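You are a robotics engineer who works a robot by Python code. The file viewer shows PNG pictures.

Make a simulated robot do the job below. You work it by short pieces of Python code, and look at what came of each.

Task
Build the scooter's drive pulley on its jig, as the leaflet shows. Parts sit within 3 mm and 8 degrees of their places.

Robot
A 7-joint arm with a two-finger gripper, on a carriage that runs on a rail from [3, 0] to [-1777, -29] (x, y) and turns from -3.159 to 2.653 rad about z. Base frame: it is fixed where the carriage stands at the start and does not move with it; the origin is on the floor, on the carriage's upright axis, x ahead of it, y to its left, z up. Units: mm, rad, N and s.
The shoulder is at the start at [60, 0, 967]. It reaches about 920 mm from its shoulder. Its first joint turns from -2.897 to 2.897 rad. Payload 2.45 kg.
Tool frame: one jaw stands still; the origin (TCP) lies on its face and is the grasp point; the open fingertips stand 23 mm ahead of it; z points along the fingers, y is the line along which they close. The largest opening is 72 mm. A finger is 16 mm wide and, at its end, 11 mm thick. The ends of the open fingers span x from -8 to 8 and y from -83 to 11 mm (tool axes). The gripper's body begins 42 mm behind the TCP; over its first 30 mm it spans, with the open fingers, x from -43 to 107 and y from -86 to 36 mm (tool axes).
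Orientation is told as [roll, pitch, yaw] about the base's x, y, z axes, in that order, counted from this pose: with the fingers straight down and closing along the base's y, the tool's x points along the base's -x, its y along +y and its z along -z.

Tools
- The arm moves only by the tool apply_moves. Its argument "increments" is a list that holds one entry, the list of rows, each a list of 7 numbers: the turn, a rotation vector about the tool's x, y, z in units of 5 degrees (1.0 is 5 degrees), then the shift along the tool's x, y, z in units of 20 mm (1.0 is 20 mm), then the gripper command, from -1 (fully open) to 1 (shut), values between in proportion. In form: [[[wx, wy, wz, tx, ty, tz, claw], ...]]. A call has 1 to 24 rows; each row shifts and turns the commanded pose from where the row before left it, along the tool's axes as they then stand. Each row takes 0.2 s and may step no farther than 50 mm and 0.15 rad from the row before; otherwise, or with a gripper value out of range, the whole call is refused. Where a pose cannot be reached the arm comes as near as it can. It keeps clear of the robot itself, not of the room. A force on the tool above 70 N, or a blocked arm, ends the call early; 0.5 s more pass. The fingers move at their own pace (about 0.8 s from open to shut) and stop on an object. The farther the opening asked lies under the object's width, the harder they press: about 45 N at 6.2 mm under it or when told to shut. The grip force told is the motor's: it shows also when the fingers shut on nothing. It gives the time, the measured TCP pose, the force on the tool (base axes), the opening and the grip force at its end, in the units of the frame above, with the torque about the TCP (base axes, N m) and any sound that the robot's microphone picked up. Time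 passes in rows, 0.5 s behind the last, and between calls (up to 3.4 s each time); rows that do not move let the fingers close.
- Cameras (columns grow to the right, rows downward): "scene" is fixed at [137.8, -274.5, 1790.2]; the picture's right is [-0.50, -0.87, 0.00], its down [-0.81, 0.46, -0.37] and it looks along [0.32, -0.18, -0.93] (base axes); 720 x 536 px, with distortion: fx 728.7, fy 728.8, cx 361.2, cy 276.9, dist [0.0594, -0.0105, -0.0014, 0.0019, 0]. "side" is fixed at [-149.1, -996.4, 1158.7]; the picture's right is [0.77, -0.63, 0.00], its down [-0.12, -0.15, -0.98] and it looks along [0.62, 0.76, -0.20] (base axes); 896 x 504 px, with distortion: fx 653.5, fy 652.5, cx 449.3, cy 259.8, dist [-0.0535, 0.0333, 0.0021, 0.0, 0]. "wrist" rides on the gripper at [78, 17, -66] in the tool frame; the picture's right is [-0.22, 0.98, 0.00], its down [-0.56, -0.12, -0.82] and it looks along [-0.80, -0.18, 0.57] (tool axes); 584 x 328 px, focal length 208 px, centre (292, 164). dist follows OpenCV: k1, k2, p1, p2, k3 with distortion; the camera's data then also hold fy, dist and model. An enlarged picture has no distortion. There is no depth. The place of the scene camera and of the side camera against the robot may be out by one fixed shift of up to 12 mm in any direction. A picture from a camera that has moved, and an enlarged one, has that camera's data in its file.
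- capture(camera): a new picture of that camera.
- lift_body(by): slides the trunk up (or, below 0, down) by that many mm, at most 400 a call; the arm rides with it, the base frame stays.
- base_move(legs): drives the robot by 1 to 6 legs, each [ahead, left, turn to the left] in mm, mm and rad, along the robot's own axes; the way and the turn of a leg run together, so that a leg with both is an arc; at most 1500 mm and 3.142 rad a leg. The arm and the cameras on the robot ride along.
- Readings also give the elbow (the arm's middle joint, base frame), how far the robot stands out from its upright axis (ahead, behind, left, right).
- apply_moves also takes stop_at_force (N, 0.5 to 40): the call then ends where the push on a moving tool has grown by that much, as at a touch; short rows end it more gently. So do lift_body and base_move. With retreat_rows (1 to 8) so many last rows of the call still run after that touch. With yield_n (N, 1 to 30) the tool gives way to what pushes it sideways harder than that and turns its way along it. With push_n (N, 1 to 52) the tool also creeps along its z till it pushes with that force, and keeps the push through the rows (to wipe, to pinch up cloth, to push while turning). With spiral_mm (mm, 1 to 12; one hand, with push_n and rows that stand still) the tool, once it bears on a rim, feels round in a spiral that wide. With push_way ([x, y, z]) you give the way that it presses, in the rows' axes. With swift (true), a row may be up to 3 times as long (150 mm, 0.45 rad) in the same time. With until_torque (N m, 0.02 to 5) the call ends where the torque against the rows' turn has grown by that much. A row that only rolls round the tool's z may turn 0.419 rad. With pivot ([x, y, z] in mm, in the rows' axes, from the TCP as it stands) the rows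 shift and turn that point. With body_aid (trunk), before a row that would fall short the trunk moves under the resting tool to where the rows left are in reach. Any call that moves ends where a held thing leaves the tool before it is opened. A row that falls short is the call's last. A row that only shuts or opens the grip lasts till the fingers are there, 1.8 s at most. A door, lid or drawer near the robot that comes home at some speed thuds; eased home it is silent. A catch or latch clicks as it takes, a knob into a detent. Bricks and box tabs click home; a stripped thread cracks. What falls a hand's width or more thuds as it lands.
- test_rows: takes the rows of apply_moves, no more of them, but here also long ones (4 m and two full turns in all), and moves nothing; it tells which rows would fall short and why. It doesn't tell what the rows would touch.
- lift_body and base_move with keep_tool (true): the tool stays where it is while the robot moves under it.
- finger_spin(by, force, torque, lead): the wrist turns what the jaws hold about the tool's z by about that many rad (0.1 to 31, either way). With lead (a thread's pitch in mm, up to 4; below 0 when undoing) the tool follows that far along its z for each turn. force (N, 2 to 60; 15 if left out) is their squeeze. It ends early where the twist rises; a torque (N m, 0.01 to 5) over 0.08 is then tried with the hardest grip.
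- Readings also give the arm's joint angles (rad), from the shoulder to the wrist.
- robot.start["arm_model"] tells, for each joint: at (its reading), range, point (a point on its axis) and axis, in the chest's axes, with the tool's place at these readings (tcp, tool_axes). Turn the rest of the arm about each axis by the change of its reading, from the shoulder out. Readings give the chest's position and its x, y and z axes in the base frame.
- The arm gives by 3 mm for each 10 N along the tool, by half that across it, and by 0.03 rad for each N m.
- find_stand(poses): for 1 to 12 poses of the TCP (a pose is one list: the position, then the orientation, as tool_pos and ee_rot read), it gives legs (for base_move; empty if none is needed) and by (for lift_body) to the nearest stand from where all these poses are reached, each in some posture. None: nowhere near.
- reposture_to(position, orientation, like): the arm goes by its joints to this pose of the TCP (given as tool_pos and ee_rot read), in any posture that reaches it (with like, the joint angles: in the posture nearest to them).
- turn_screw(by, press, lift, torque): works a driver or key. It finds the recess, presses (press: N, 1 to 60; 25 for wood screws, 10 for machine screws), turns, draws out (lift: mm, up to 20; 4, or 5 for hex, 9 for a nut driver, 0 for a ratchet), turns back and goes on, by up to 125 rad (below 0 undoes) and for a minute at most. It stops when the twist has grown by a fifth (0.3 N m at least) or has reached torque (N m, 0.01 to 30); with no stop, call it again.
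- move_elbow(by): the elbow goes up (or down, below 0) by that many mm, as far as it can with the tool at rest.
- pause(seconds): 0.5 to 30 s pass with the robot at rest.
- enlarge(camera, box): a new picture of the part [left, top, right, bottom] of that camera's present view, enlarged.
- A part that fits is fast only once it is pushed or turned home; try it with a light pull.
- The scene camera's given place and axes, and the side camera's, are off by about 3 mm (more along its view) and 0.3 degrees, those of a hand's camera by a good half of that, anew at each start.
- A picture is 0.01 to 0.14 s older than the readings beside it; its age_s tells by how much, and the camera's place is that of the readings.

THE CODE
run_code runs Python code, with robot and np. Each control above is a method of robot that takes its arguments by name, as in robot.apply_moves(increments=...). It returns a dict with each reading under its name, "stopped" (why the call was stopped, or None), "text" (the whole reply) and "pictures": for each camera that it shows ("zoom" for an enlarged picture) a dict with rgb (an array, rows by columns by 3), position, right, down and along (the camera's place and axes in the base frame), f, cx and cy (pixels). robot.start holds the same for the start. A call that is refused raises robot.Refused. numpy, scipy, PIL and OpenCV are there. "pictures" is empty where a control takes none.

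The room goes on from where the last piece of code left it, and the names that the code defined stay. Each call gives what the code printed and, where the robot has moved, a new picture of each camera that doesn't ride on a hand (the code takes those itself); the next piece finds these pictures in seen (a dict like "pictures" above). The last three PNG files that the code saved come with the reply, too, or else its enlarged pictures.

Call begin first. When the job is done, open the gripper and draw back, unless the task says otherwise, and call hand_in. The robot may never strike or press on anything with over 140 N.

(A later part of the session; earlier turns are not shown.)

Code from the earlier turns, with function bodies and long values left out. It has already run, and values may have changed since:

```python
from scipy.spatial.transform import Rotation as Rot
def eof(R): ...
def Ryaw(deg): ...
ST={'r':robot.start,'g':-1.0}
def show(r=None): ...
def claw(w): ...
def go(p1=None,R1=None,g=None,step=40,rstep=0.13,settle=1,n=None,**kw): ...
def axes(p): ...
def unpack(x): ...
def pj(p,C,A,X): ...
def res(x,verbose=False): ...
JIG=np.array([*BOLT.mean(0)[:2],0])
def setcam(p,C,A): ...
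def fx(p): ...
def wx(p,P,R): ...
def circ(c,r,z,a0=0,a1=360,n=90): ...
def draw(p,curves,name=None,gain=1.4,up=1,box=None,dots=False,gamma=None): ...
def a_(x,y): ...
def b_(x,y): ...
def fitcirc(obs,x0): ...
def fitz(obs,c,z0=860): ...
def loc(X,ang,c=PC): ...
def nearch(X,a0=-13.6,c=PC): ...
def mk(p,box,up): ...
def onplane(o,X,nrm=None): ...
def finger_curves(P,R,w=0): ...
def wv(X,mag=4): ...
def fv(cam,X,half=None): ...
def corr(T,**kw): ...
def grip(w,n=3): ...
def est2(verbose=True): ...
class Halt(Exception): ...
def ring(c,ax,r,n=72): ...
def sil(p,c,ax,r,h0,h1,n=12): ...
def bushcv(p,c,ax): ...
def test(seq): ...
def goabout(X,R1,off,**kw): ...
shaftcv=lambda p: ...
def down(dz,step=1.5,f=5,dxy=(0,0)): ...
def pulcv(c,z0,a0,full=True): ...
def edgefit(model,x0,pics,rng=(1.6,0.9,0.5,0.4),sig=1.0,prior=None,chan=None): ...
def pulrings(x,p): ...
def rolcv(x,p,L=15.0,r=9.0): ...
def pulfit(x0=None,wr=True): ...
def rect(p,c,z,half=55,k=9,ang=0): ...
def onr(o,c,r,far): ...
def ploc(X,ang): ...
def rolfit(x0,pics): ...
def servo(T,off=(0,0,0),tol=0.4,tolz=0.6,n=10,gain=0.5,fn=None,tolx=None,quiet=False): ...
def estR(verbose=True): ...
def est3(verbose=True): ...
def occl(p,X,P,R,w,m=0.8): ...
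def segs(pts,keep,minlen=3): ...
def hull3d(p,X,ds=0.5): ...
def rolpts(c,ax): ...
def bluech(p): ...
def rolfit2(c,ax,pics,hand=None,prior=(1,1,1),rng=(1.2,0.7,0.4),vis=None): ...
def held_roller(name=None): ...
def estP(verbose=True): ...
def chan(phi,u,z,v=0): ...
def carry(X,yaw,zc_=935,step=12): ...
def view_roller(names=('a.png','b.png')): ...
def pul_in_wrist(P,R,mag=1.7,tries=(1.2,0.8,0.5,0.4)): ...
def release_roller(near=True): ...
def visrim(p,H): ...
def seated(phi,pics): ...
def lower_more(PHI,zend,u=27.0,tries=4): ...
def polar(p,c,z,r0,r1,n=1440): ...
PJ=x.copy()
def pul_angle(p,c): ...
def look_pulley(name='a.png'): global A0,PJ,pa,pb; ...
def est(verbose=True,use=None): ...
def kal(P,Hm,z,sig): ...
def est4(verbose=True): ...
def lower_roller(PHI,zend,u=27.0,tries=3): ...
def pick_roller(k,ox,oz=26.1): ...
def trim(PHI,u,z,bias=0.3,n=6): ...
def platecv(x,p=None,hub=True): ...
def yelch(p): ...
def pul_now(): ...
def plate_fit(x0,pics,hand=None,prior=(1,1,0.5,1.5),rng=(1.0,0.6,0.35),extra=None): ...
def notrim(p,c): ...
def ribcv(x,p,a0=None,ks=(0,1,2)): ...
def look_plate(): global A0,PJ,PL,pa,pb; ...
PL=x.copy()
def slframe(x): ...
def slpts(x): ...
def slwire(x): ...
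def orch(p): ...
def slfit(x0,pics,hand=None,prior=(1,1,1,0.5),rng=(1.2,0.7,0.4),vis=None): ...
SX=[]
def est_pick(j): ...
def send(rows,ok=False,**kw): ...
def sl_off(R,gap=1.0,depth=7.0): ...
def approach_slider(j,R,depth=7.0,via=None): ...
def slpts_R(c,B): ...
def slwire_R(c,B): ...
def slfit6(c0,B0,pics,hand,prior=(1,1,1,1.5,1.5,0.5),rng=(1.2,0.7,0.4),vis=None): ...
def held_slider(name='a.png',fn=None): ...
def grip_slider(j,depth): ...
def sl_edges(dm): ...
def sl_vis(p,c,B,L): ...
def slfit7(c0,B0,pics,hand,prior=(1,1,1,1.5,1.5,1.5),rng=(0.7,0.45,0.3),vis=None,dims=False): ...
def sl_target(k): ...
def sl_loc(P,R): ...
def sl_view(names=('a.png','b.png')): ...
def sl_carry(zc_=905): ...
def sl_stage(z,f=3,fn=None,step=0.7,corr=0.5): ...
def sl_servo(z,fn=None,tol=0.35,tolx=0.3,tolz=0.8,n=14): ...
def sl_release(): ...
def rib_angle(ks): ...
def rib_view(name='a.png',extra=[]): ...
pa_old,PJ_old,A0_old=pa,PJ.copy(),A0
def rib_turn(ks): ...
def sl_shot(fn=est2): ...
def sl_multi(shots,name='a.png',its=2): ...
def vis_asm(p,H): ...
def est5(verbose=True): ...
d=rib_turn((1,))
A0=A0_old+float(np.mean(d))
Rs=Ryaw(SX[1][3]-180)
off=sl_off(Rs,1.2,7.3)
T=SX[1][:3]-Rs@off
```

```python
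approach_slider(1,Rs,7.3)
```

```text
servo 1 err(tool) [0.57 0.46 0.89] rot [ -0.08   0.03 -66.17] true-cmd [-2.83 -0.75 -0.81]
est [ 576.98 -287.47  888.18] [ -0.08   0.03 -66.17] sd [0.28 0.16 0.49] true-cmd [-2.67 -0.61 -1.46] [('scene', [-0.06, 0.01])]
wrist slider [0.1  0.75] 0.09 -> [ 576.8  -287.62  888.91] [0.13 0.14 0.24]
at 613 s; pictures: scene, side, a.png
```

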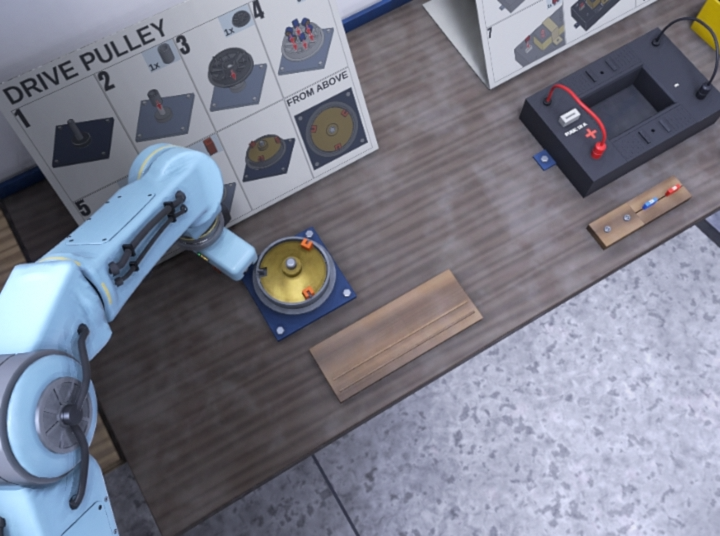

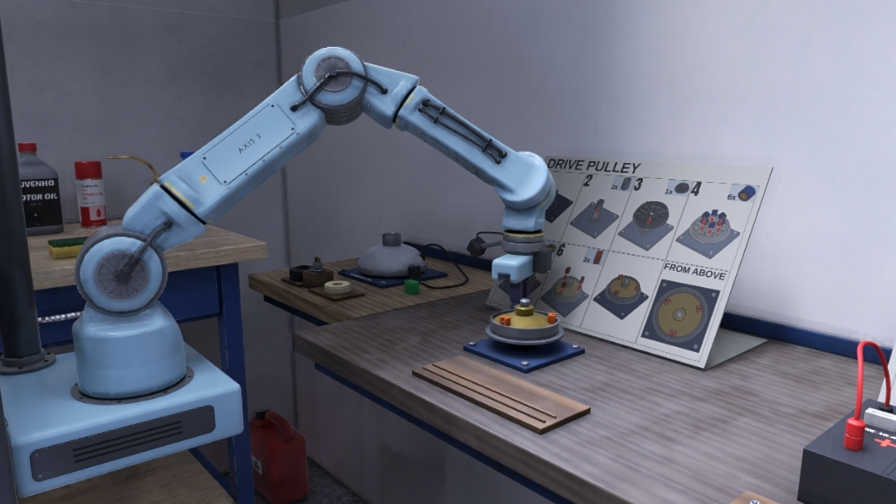

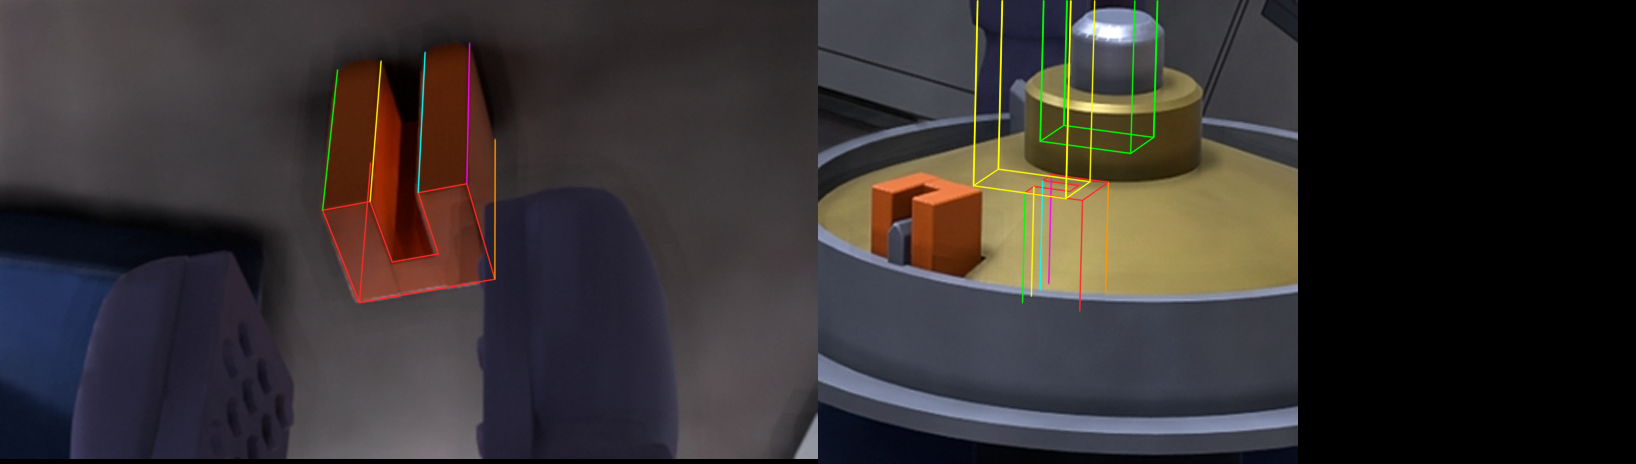

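```python
grip_slider(1,7.3)
print(ST['so'],ST['sB'])
P,R=est2(); c=P+R@ST['so']; p1=wv(c+[0,0,10],5); draw(p1,slwire_R(c,R@ST['sB']),'a.png',1.3,1.6)
```

```text
mean F [-0.04, -0.13, 0.24]
t 615.3 pos [ 576.8 -286.2  878.1] rot [ -0.11   0.   -66.18] F [0.0, 0.6, 0.6] M [0.0, 0.0, 0.02] w 18.7 gf 0.0 stop None
servo 4 err(tool) [-0.07 -0.39 -0.26] rot [ -0.06   0.05 -66.13] true-cmd [-1.97  0.55 -0.22]
t 620.0 pos [ 576.7 -285.7  874.6] rot [ -0.11   0.   -66.18] F [-0.6, -0.1, -0.6] M [-0.01, -0.03, -0.01] w 11.2 gf 44.7 stop None
t 621.3 pos [ 576.  -287.2  884. ] rot [ -0.06  -0.06 -66.18] F [0.3, -0.3, 0.0] M [0.02, -0.03, -0.03] w 11.2 gf 45.3 stop None
[-0.08 -4.6  35.04] [[ 1.  0.  0.]
 [ 0. -1.  0.]
 [ 0.  0. -1.]]
est [ 576.76 -287.25  883.81] [ -0.04   0.03 -66.12] sd [0.28 0.16 0.5 ] true-cmd [-1.79  0.32 -0.09] [('scene', [-0.02, 0.03])]
at 621 s; pictures: scene, side, a.png
```

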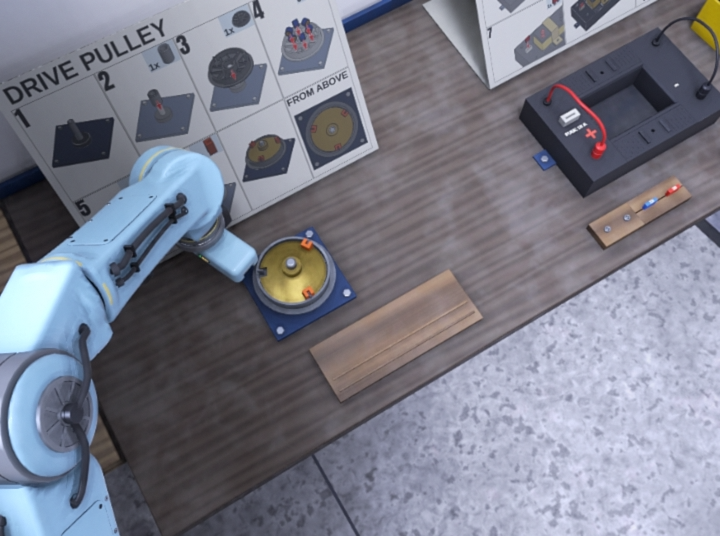

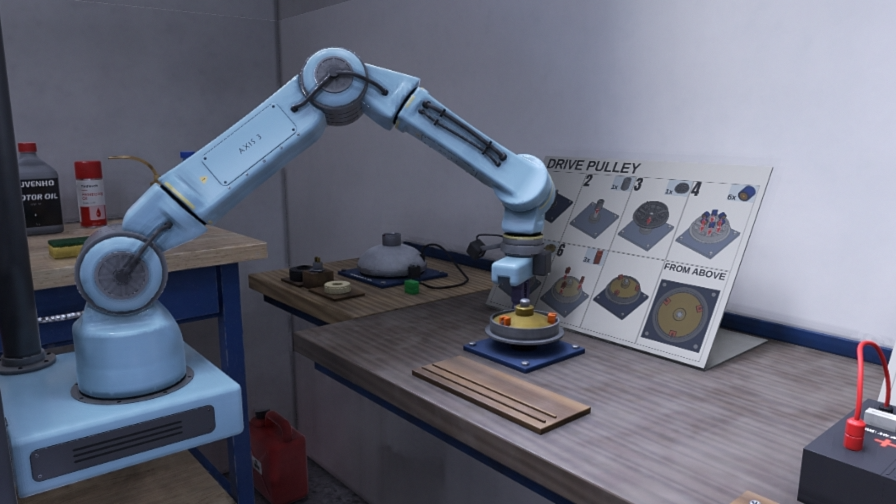

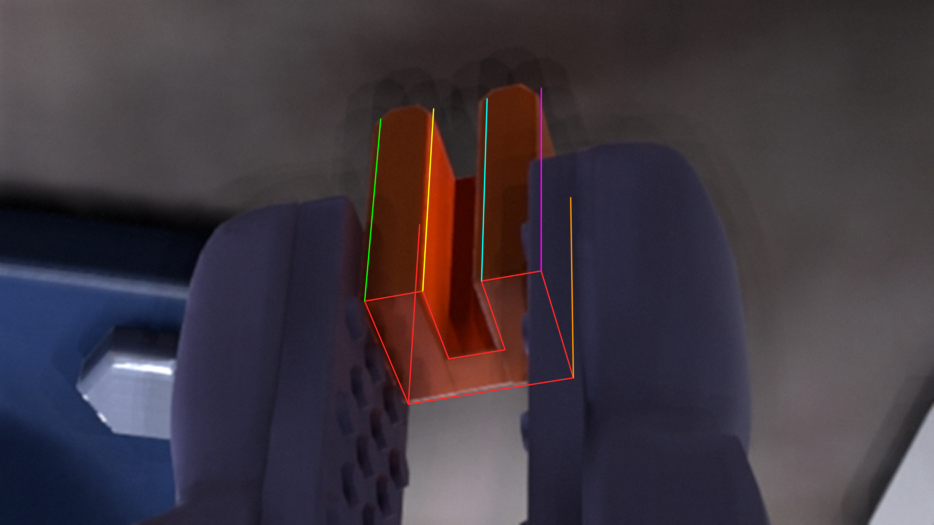

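```python
off=ST['so']; c=ST['P']+ST['R']@off
goabout([c[0],c[1],930],ST['R'],off,step=8,settle=0)
XT,BT=sl_target(1); print(XT)
M=np.array([XT[0]+12,XT[1]+12,930.])
shots=[]
for yw in (-66.2,-92,-118):
    goabout(M,Ryaw(yw),off,step=10,rstep=0.08,settle=2); show()
    shots.append(sl_shot()); print(shots[-1]['sd'],ST['seen'])
so_,sB_=sl_multi(shots)
print(so_,sB_)
```

```text
notch - rib: radial 0.52 sideways 0.22 window 39.52 40.5
[ 514.81 -336.16  860.6 ]
t 625.7 pos [ 529.5 -322.7  964.4] rot [ -0.11   0.   -66.18] F [0.5, 0.7, -0.7] M [0.03, 0.0, -0.02] w 11.2 gf 44.7 stop None
0.14970000448054466 [0, 3, 'scene']
t 627.4 pos [ 528.9 -322.8  964.2] rot [ -0.06   0.06 -91.67] F [-0.2, 0.3, 0.3] M [-0.02, 0.01, 0.01] w 11.2 gf 45.1 stop None
0.19827213387382475 [0, 3]
t 629.2 pos [ 529.3 -326.9  967. ] rot [   0.06   -0.17 -117.57] F [-0.2, -0.6, -0.3] M [-0.02, 0.04, -0.02] w 11.2 gf 44.7 stop None
0.15961428848081008 [0, 2, 3]
slider in tool [-0.03 -4.97 34.85] tilt change [ 0.02  0.89 -1.05] 0.069 view shifts [ 0.37 -0.    0.    0.01 -0.01  0.43  0.01 -0.    0.08]
[-0.03 -4.97 34.85] [[ 1.    0.02  0.02]
 [ 0.02 -1.    0.  ]
 [ 0.02 -0.   -1.  ]]
at 629 s; pictures: scene, side, a.png
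```

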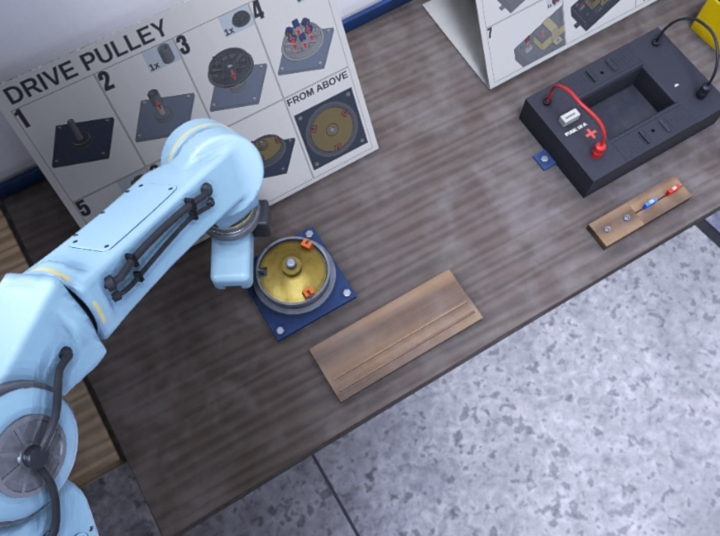

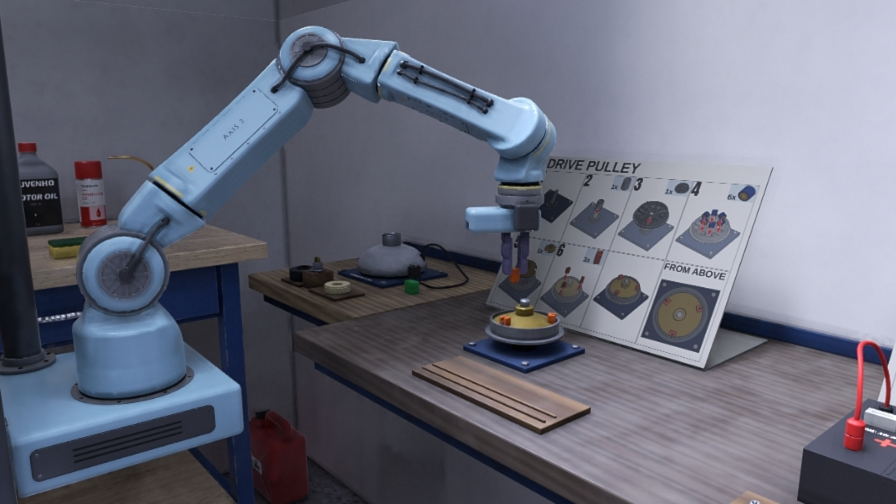

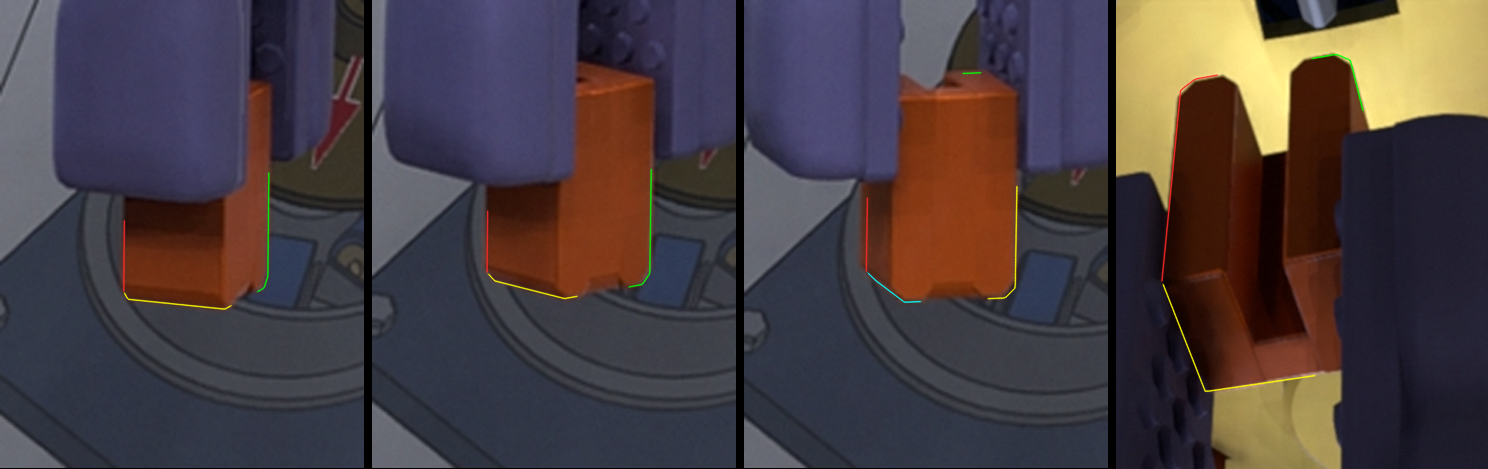

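```python
ST['so']=so_; ST['sB']=sB_@Rot.from_rotvec(np.radians([0,0,0.5])).as_matrix()
RT=BT@ST['sB'].T; print(np.degrees(eof(RT)))
BIAS=[0.0,0.0]
goabout([XT[0],XT[1],925],RT,ST['so'],step=6,settle=0)
goabout(XT+[0,0,42],RT,ST['so'],step=4,settle=2)
P,R=est5(); print(sl_loc(P,R))
sl_servo(38.5,fn=est5)
P,R=est5(); print(sl_loc(P,R))
sl_view()
```

```text
[   0.03    0.94 -116.92]
est [ 516.78 -337.57  938.75] [   0.09    0.76 -116.89] sd [0.14 0.14 0.18] true-cmd [-2.2   1.32  1.3 ] [(0, [0.0, 0.05]), (2, [-0.02, -0.02])]
side slider [-0.13  0.18] [np.True_, np.True_] 0.079 -> [ 516.79 -337.49  938.86] [0.11 0.11 0.11]
[ 0.12  2.55 43.4 ]
servo 3 err(tool) [-0.14  0.07 -0.77] rot [   0.12    0.71 -116.86] true-cmd [-2.01  1.26  0.6 ]
slider at [ 0.15  0.07 37.74]
est [ 518.99 -338.7   933.01] [   0.12    0.71 -116.86] sd [0.14 0.14 0.18] true-cmd [-2.02  1.12  0.41] [(0, [0.05, 0.01]), (2, [-0.02, -0.03])]
side slider [-0.21  0.32] [np.True_, np.True_] 0.06 -> [ 519.01 -338.56  933.2 ] [0.11 0.11 0.11]
[ 0.16  0.07 37.74]
at 634 s; pictures: scene, side, a.png, b.png
```

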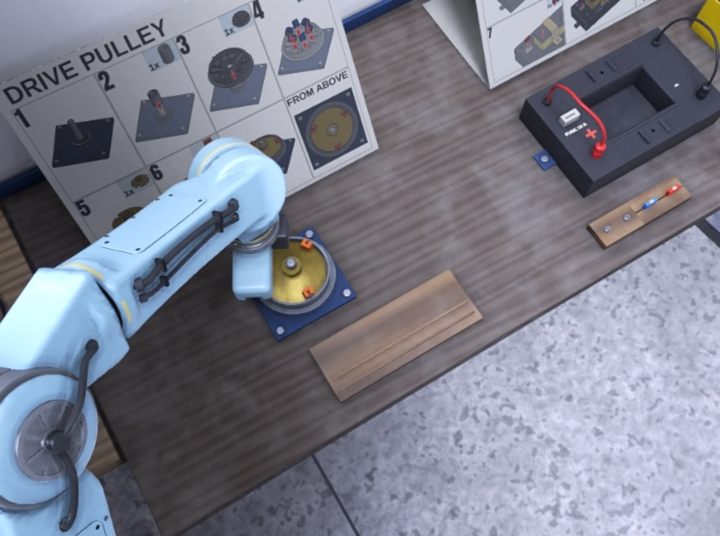

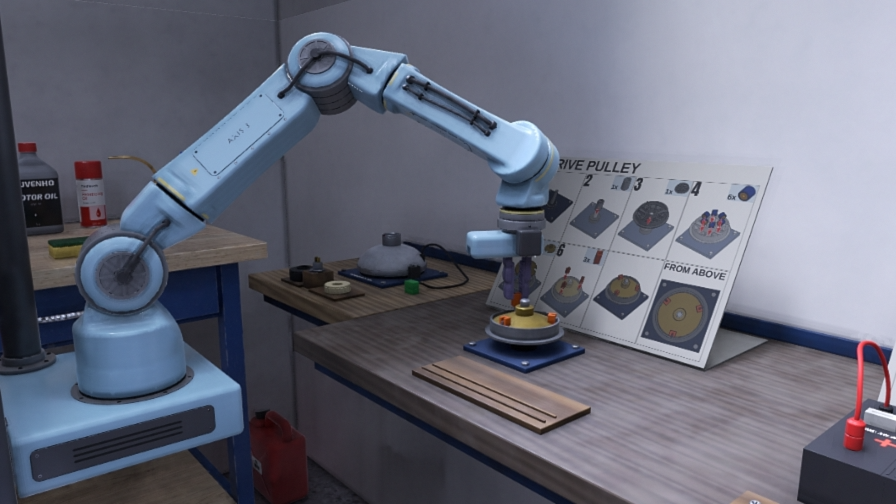

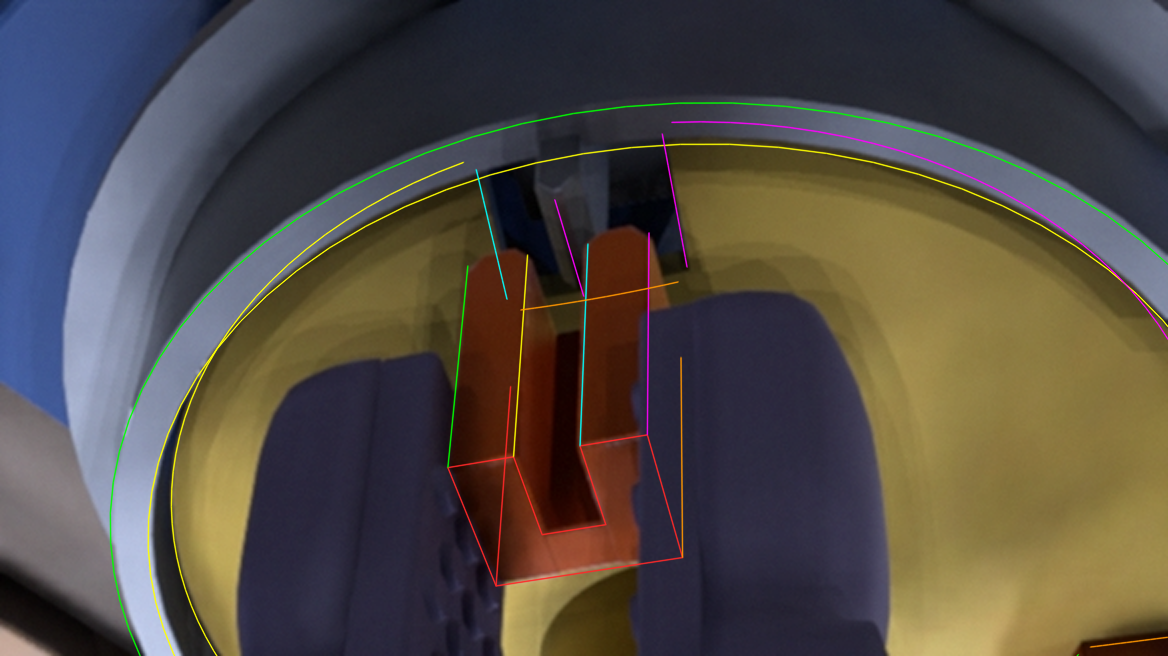

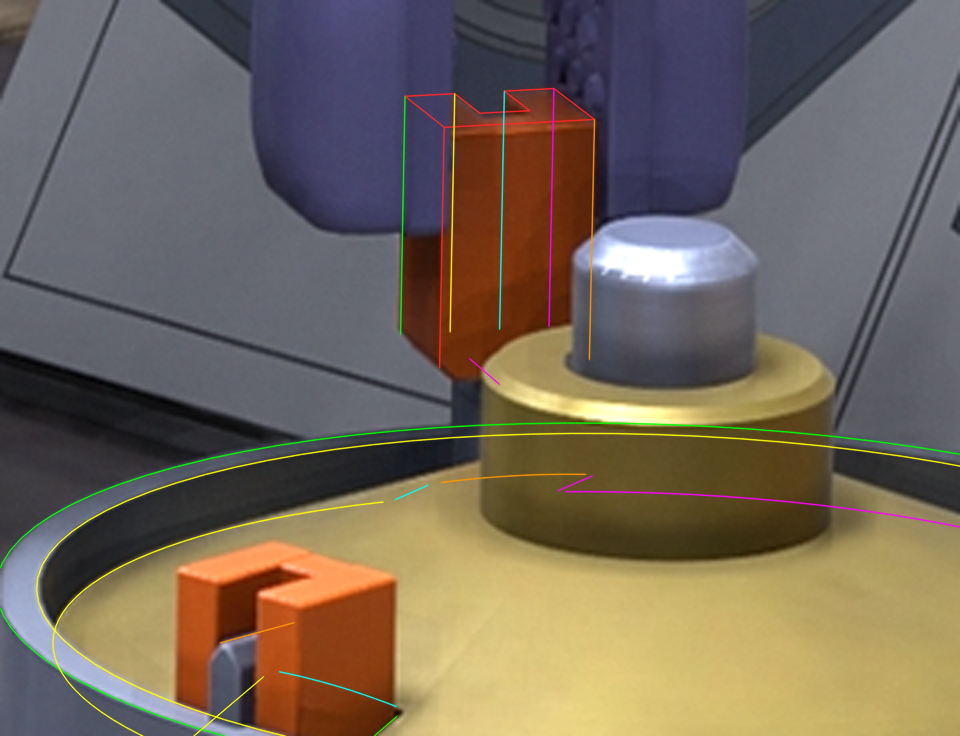

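```python
def est6(verbose=True):
    P,R=est5(verbose); a=np.degrees(np.arctan2(BT[1,0],BT[0,0])); X=chan(a,30,30); p=wv(X,2.6); hand=(P,R,ST['r']['gripper_width'])
    c=P+R@ST['so']; B=R@ST['sB']; C=B.T@(p['position']-c); L=[]
    for r_ in (48.95,45.9):
        for s in (1,-1):
            pts=np.array([chan(a+s*t,r_,30) for t in np.linspace(6,80,75)])
            dd=(pts-c)@B-C; t0=(np.array([-6,-7,-1])-C)/dd; t1=(np.array([6,7,21])-C)/dd; tn=np.minimum(t0,t1).max(1); tf=np.maximum(t0,t1).min(1)
            L+=segs(pts,~occl(p,pts,*hand,m=1.5)&~((tn<tf)&(tn<1)))
    d=X-p['position']; d/=np.linalg.norm(d); e1=np.cross(d,[0,0,1]); e1/=np.linalg.norm(e1); Hm=np.array([e1,np.cross(e1,d),d])
    x,e=edgefit(lambda x,p:[q+x@Hm for q in L],np.zeros(3),[p],rng=(1.1,0.7,0.4),prior=[1,1,1])
    if verbose:
        print('wrist rim',x,round(e,3),'in uvz',BT.T@(x@Hm)); draw(p,[q+x@Hm for q in L],'c.png',1.4,2)
    if e<0.2: P=kal(P,Hm[:2],-x[:2],0.08)
    ST['E']=(P,R); return P,R
P,R=est6(); print(sl_loc(P,R)); sl_view()
```

```text
est [ 518.99 -338.71  933.  ] [   0.12    0.71 -116.86] sd [0.14 0.14 0.18] true-cmd [-2.02  1.11  0.4 ] [(0, [0.05, 0.01]), (2, [-0.02, -0.03])]
side slider [-0.21  0.32] [np.True_, np.True_] 0.062 -> [ 519.01 -338.56  933.19] [0.11 0.11 0.11]
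wrist rim [-0.05 -0.62  0.73] 0.102 in uvz [ 0.   -0.06 -0.95]
[-0.18  0.19 37.9 ]
at 634 s; pictures: c.png, a.png, b.png
```

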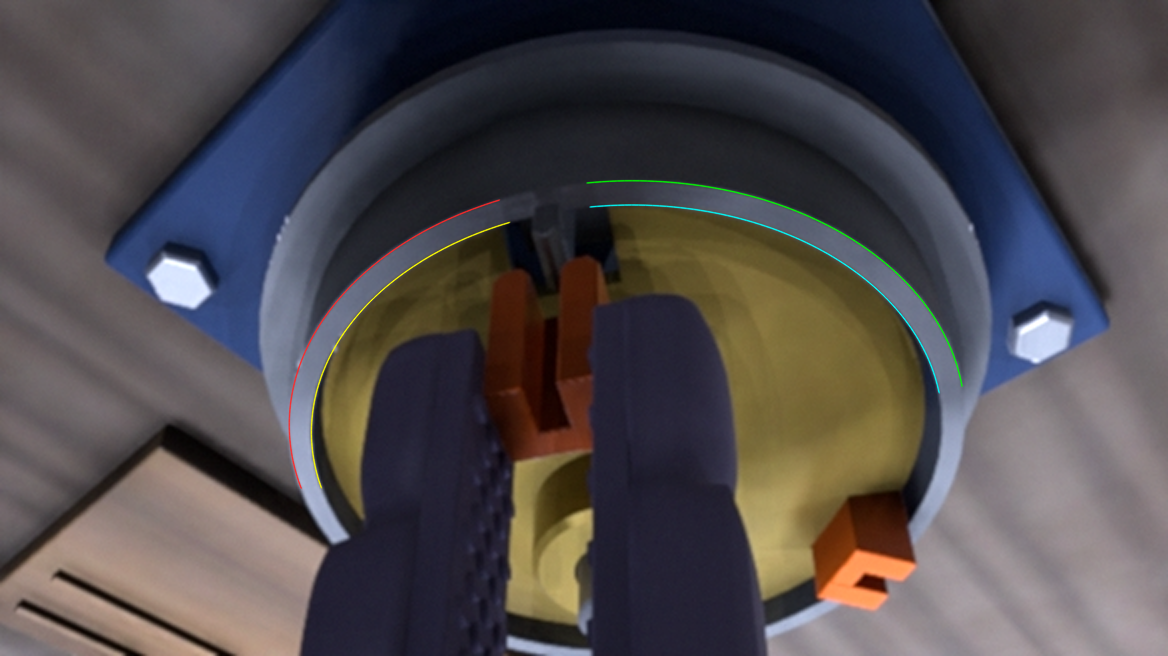

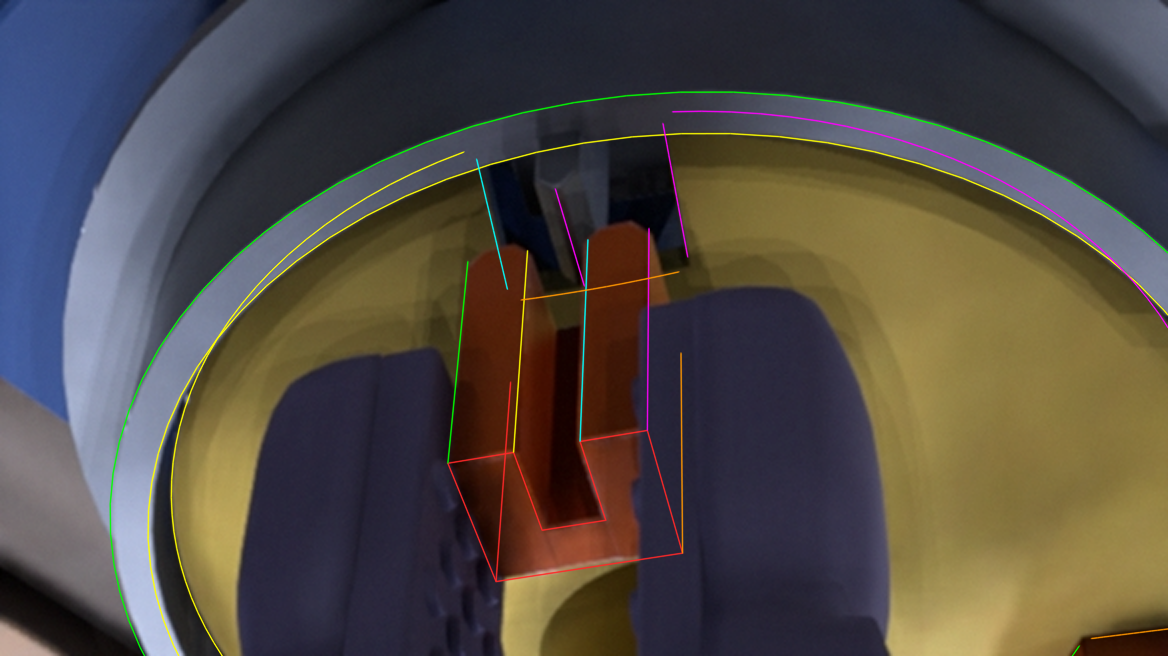

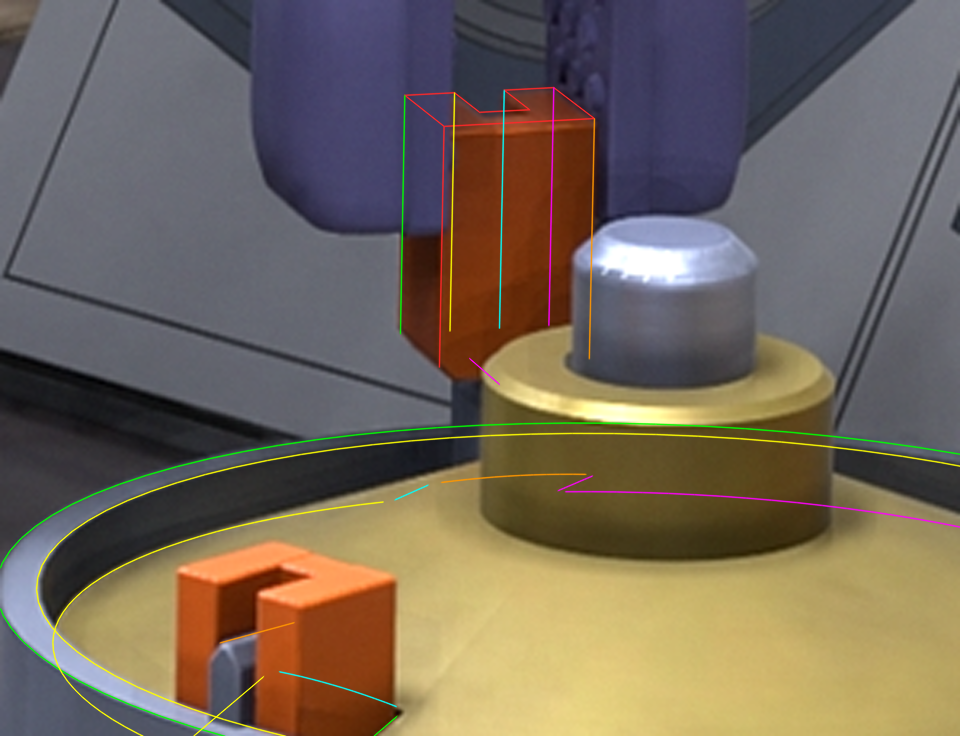

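```python
q,r=sl_stage(32.5,fn=est6)
print(q,r.get('stopped')); sl_view()
```

```text
mean F [0.42, -0.63, 0.11]
t 636.2 pos [ 520.  -338.   928.4] rot [   0.11    0.74 -116.88] F [0.7, -1.2, 0.6] M [0.01, 0.01, 0.05] w 10.8 gf 44.6 stop None
slider at [ 0.36  0.39 32.96]
[ 0.36  0.39 32.96] None
at 636 s; pictures: scene, side, a.png, b.png
```

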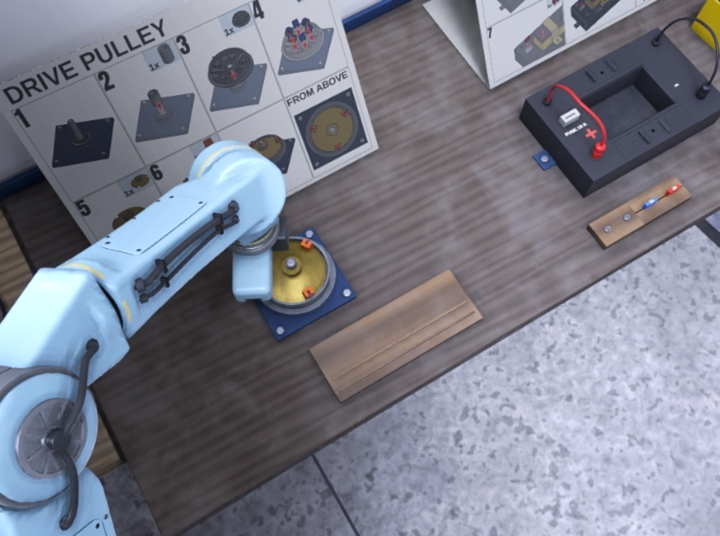

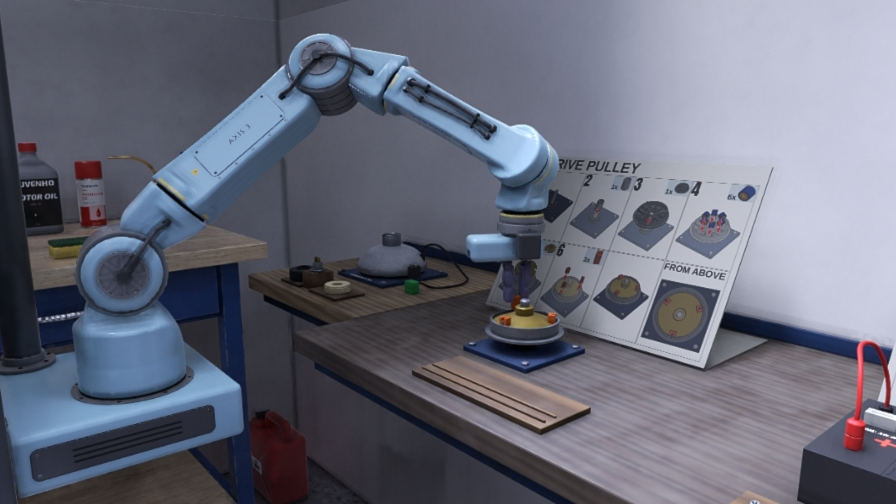

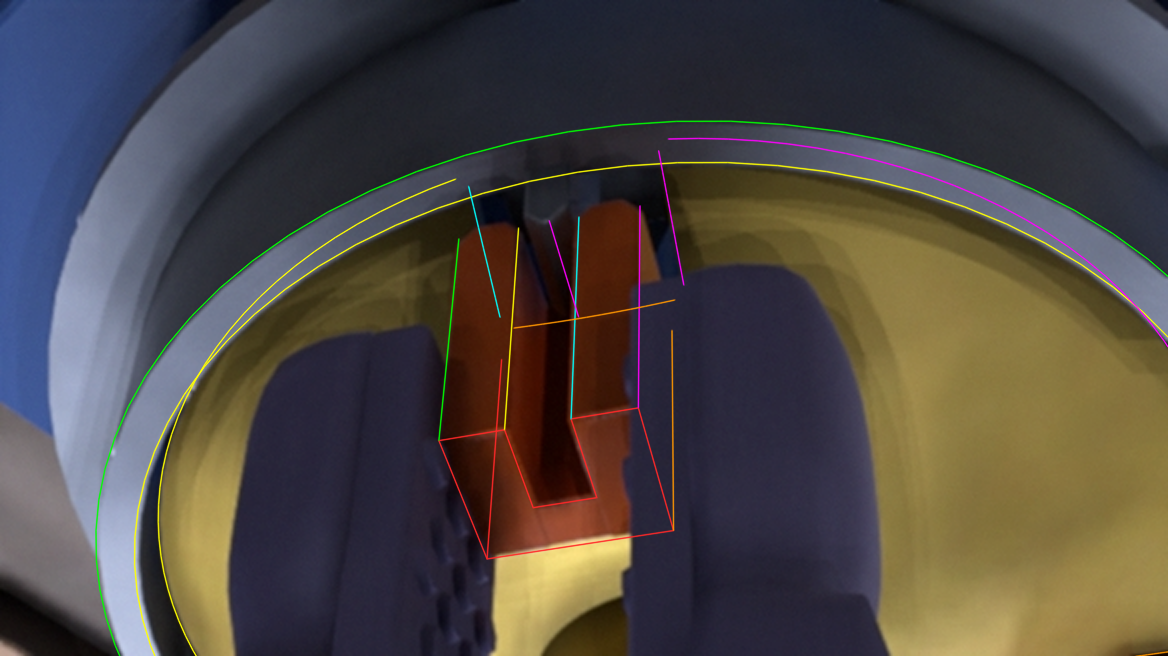

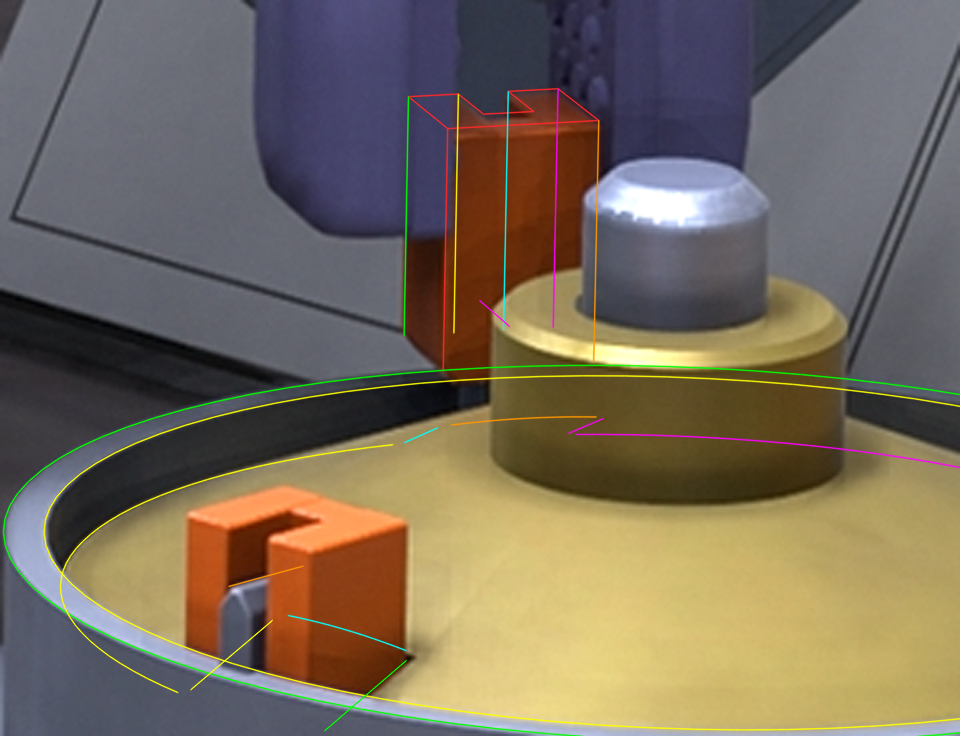

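```python
for z,st in ((27,0.7),(22.5,0.7),(18.0,0.5)):
    q,r=sl_stage(z,fn=est6,step=st)
    if r.get('stopped'): break
print(q,r.get('stopped')); sl_view()
```

```text
mean F [-0.16, 0.37, 0.19]
t 638.6 pos [ 519.4 -339.1  922.4] rot [   0.11    0.74 -116.88] F [-0.5, -0.4, 0.1] M [-0.02, 0.03, 0.02] w 11.5 gf 44.3 stop None
slider at [ 1.24  0.08 26.76]
mean F [0.22, 0.53, 0.39]
t 640.6 pos [ 519.3 -340.2  917.5] rot [   0.11    0.74 -116.88] F [0.4, 0.2, 0.7] M [0.04, -0.03, 0.01] w 11.5 gf 45.1 stop None
slider at [ 0.23 -0.37 22.96]
STOP: stopped in row 5: the force on the tool changed by as much as was asked; the commanded pose now lies on the row's line, as far along as the tool got
t 642.0 pos [ 520.1 -340.1  916.2] rot [   0.06    0.74 -116.88] F [0.3, 0.2, -0.6] M [-0.03, -0.01, -0.01] w 11.5 gf 44.9 stop stopped in row 5: the force on the tool changed by as much as was asked; the commanded pose now lies on the row's line, as far along as the tool got
mean F None
t 642.0 pos [ 520.1 -340.1  916.2] rot [   0.06    0.74 -116.88] F [0.3, 0.2, -0.6] M [-0.03, -0.01, -0.01] w 11.5 gf 44.9 stop stopped in row 5: the force on the tool changed by as much as was asked; the commanded pose now lies on the row's line, as far along as the tool got
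slider at [ 0.66  0.15 21.65]
[ 0.66  0.15 21.65] stopped in row 5: the force on the tool changed by as much as was asked; the commanded pose now lies on the row's line, as far along as the tool got
at 642 s; pictures: scene, side, a.png, b.png
```

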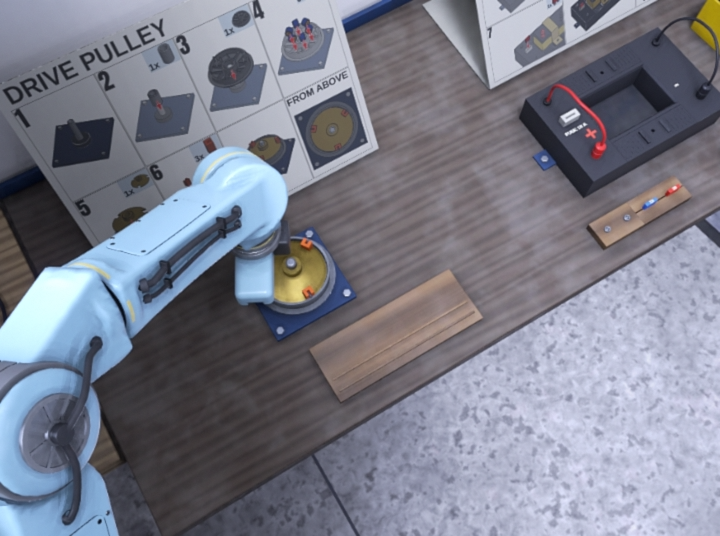

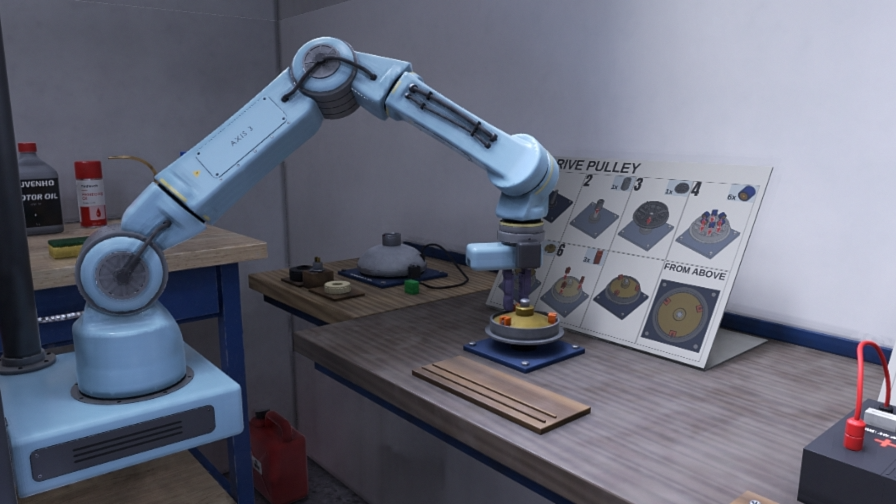

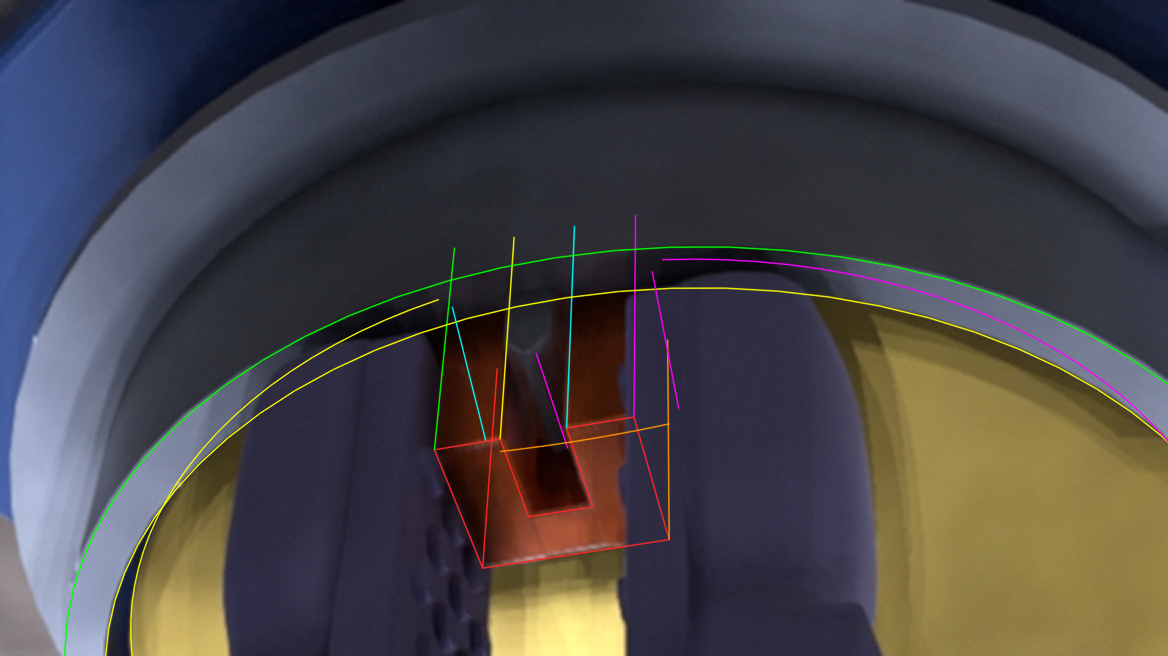

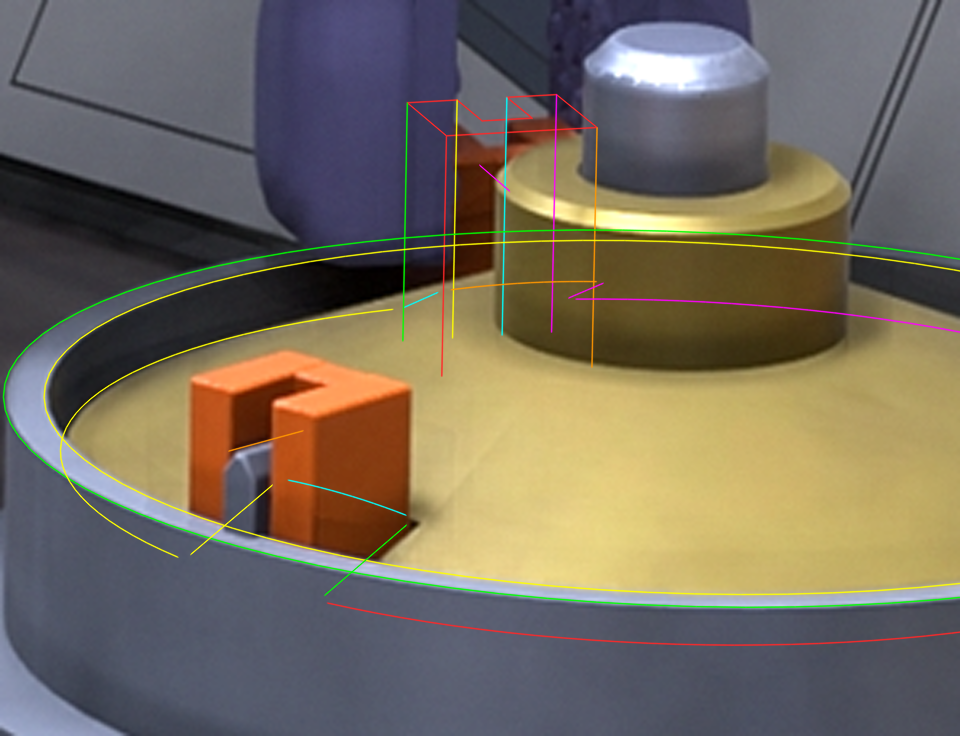

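```python
sl_release()
go([ST['P'][0],ST['P'][1],990],ST['R'],step=15)
go([345,-245,990],0.9,step=25,rstep=0.08)
go([345,-245,975],0.9,step=15)
look_plate()
```

```text
t 642.8 pos [ 520.4 -340.1  916.2] rot [   0.11    0.74 -116.88] F [0.2, -0.7, 0.6] M [0.0, -0.01, -0.02] w 18.2 gf 0.1 stop None
pulley [ 496.65 -371.48  860.6 ] 0.059
plate [ 496.51 -371.56  883.76  183.09] 0.052
at 654 s; pictures: scene, side, 3355_zoom.png, 3356_zoom.png
```

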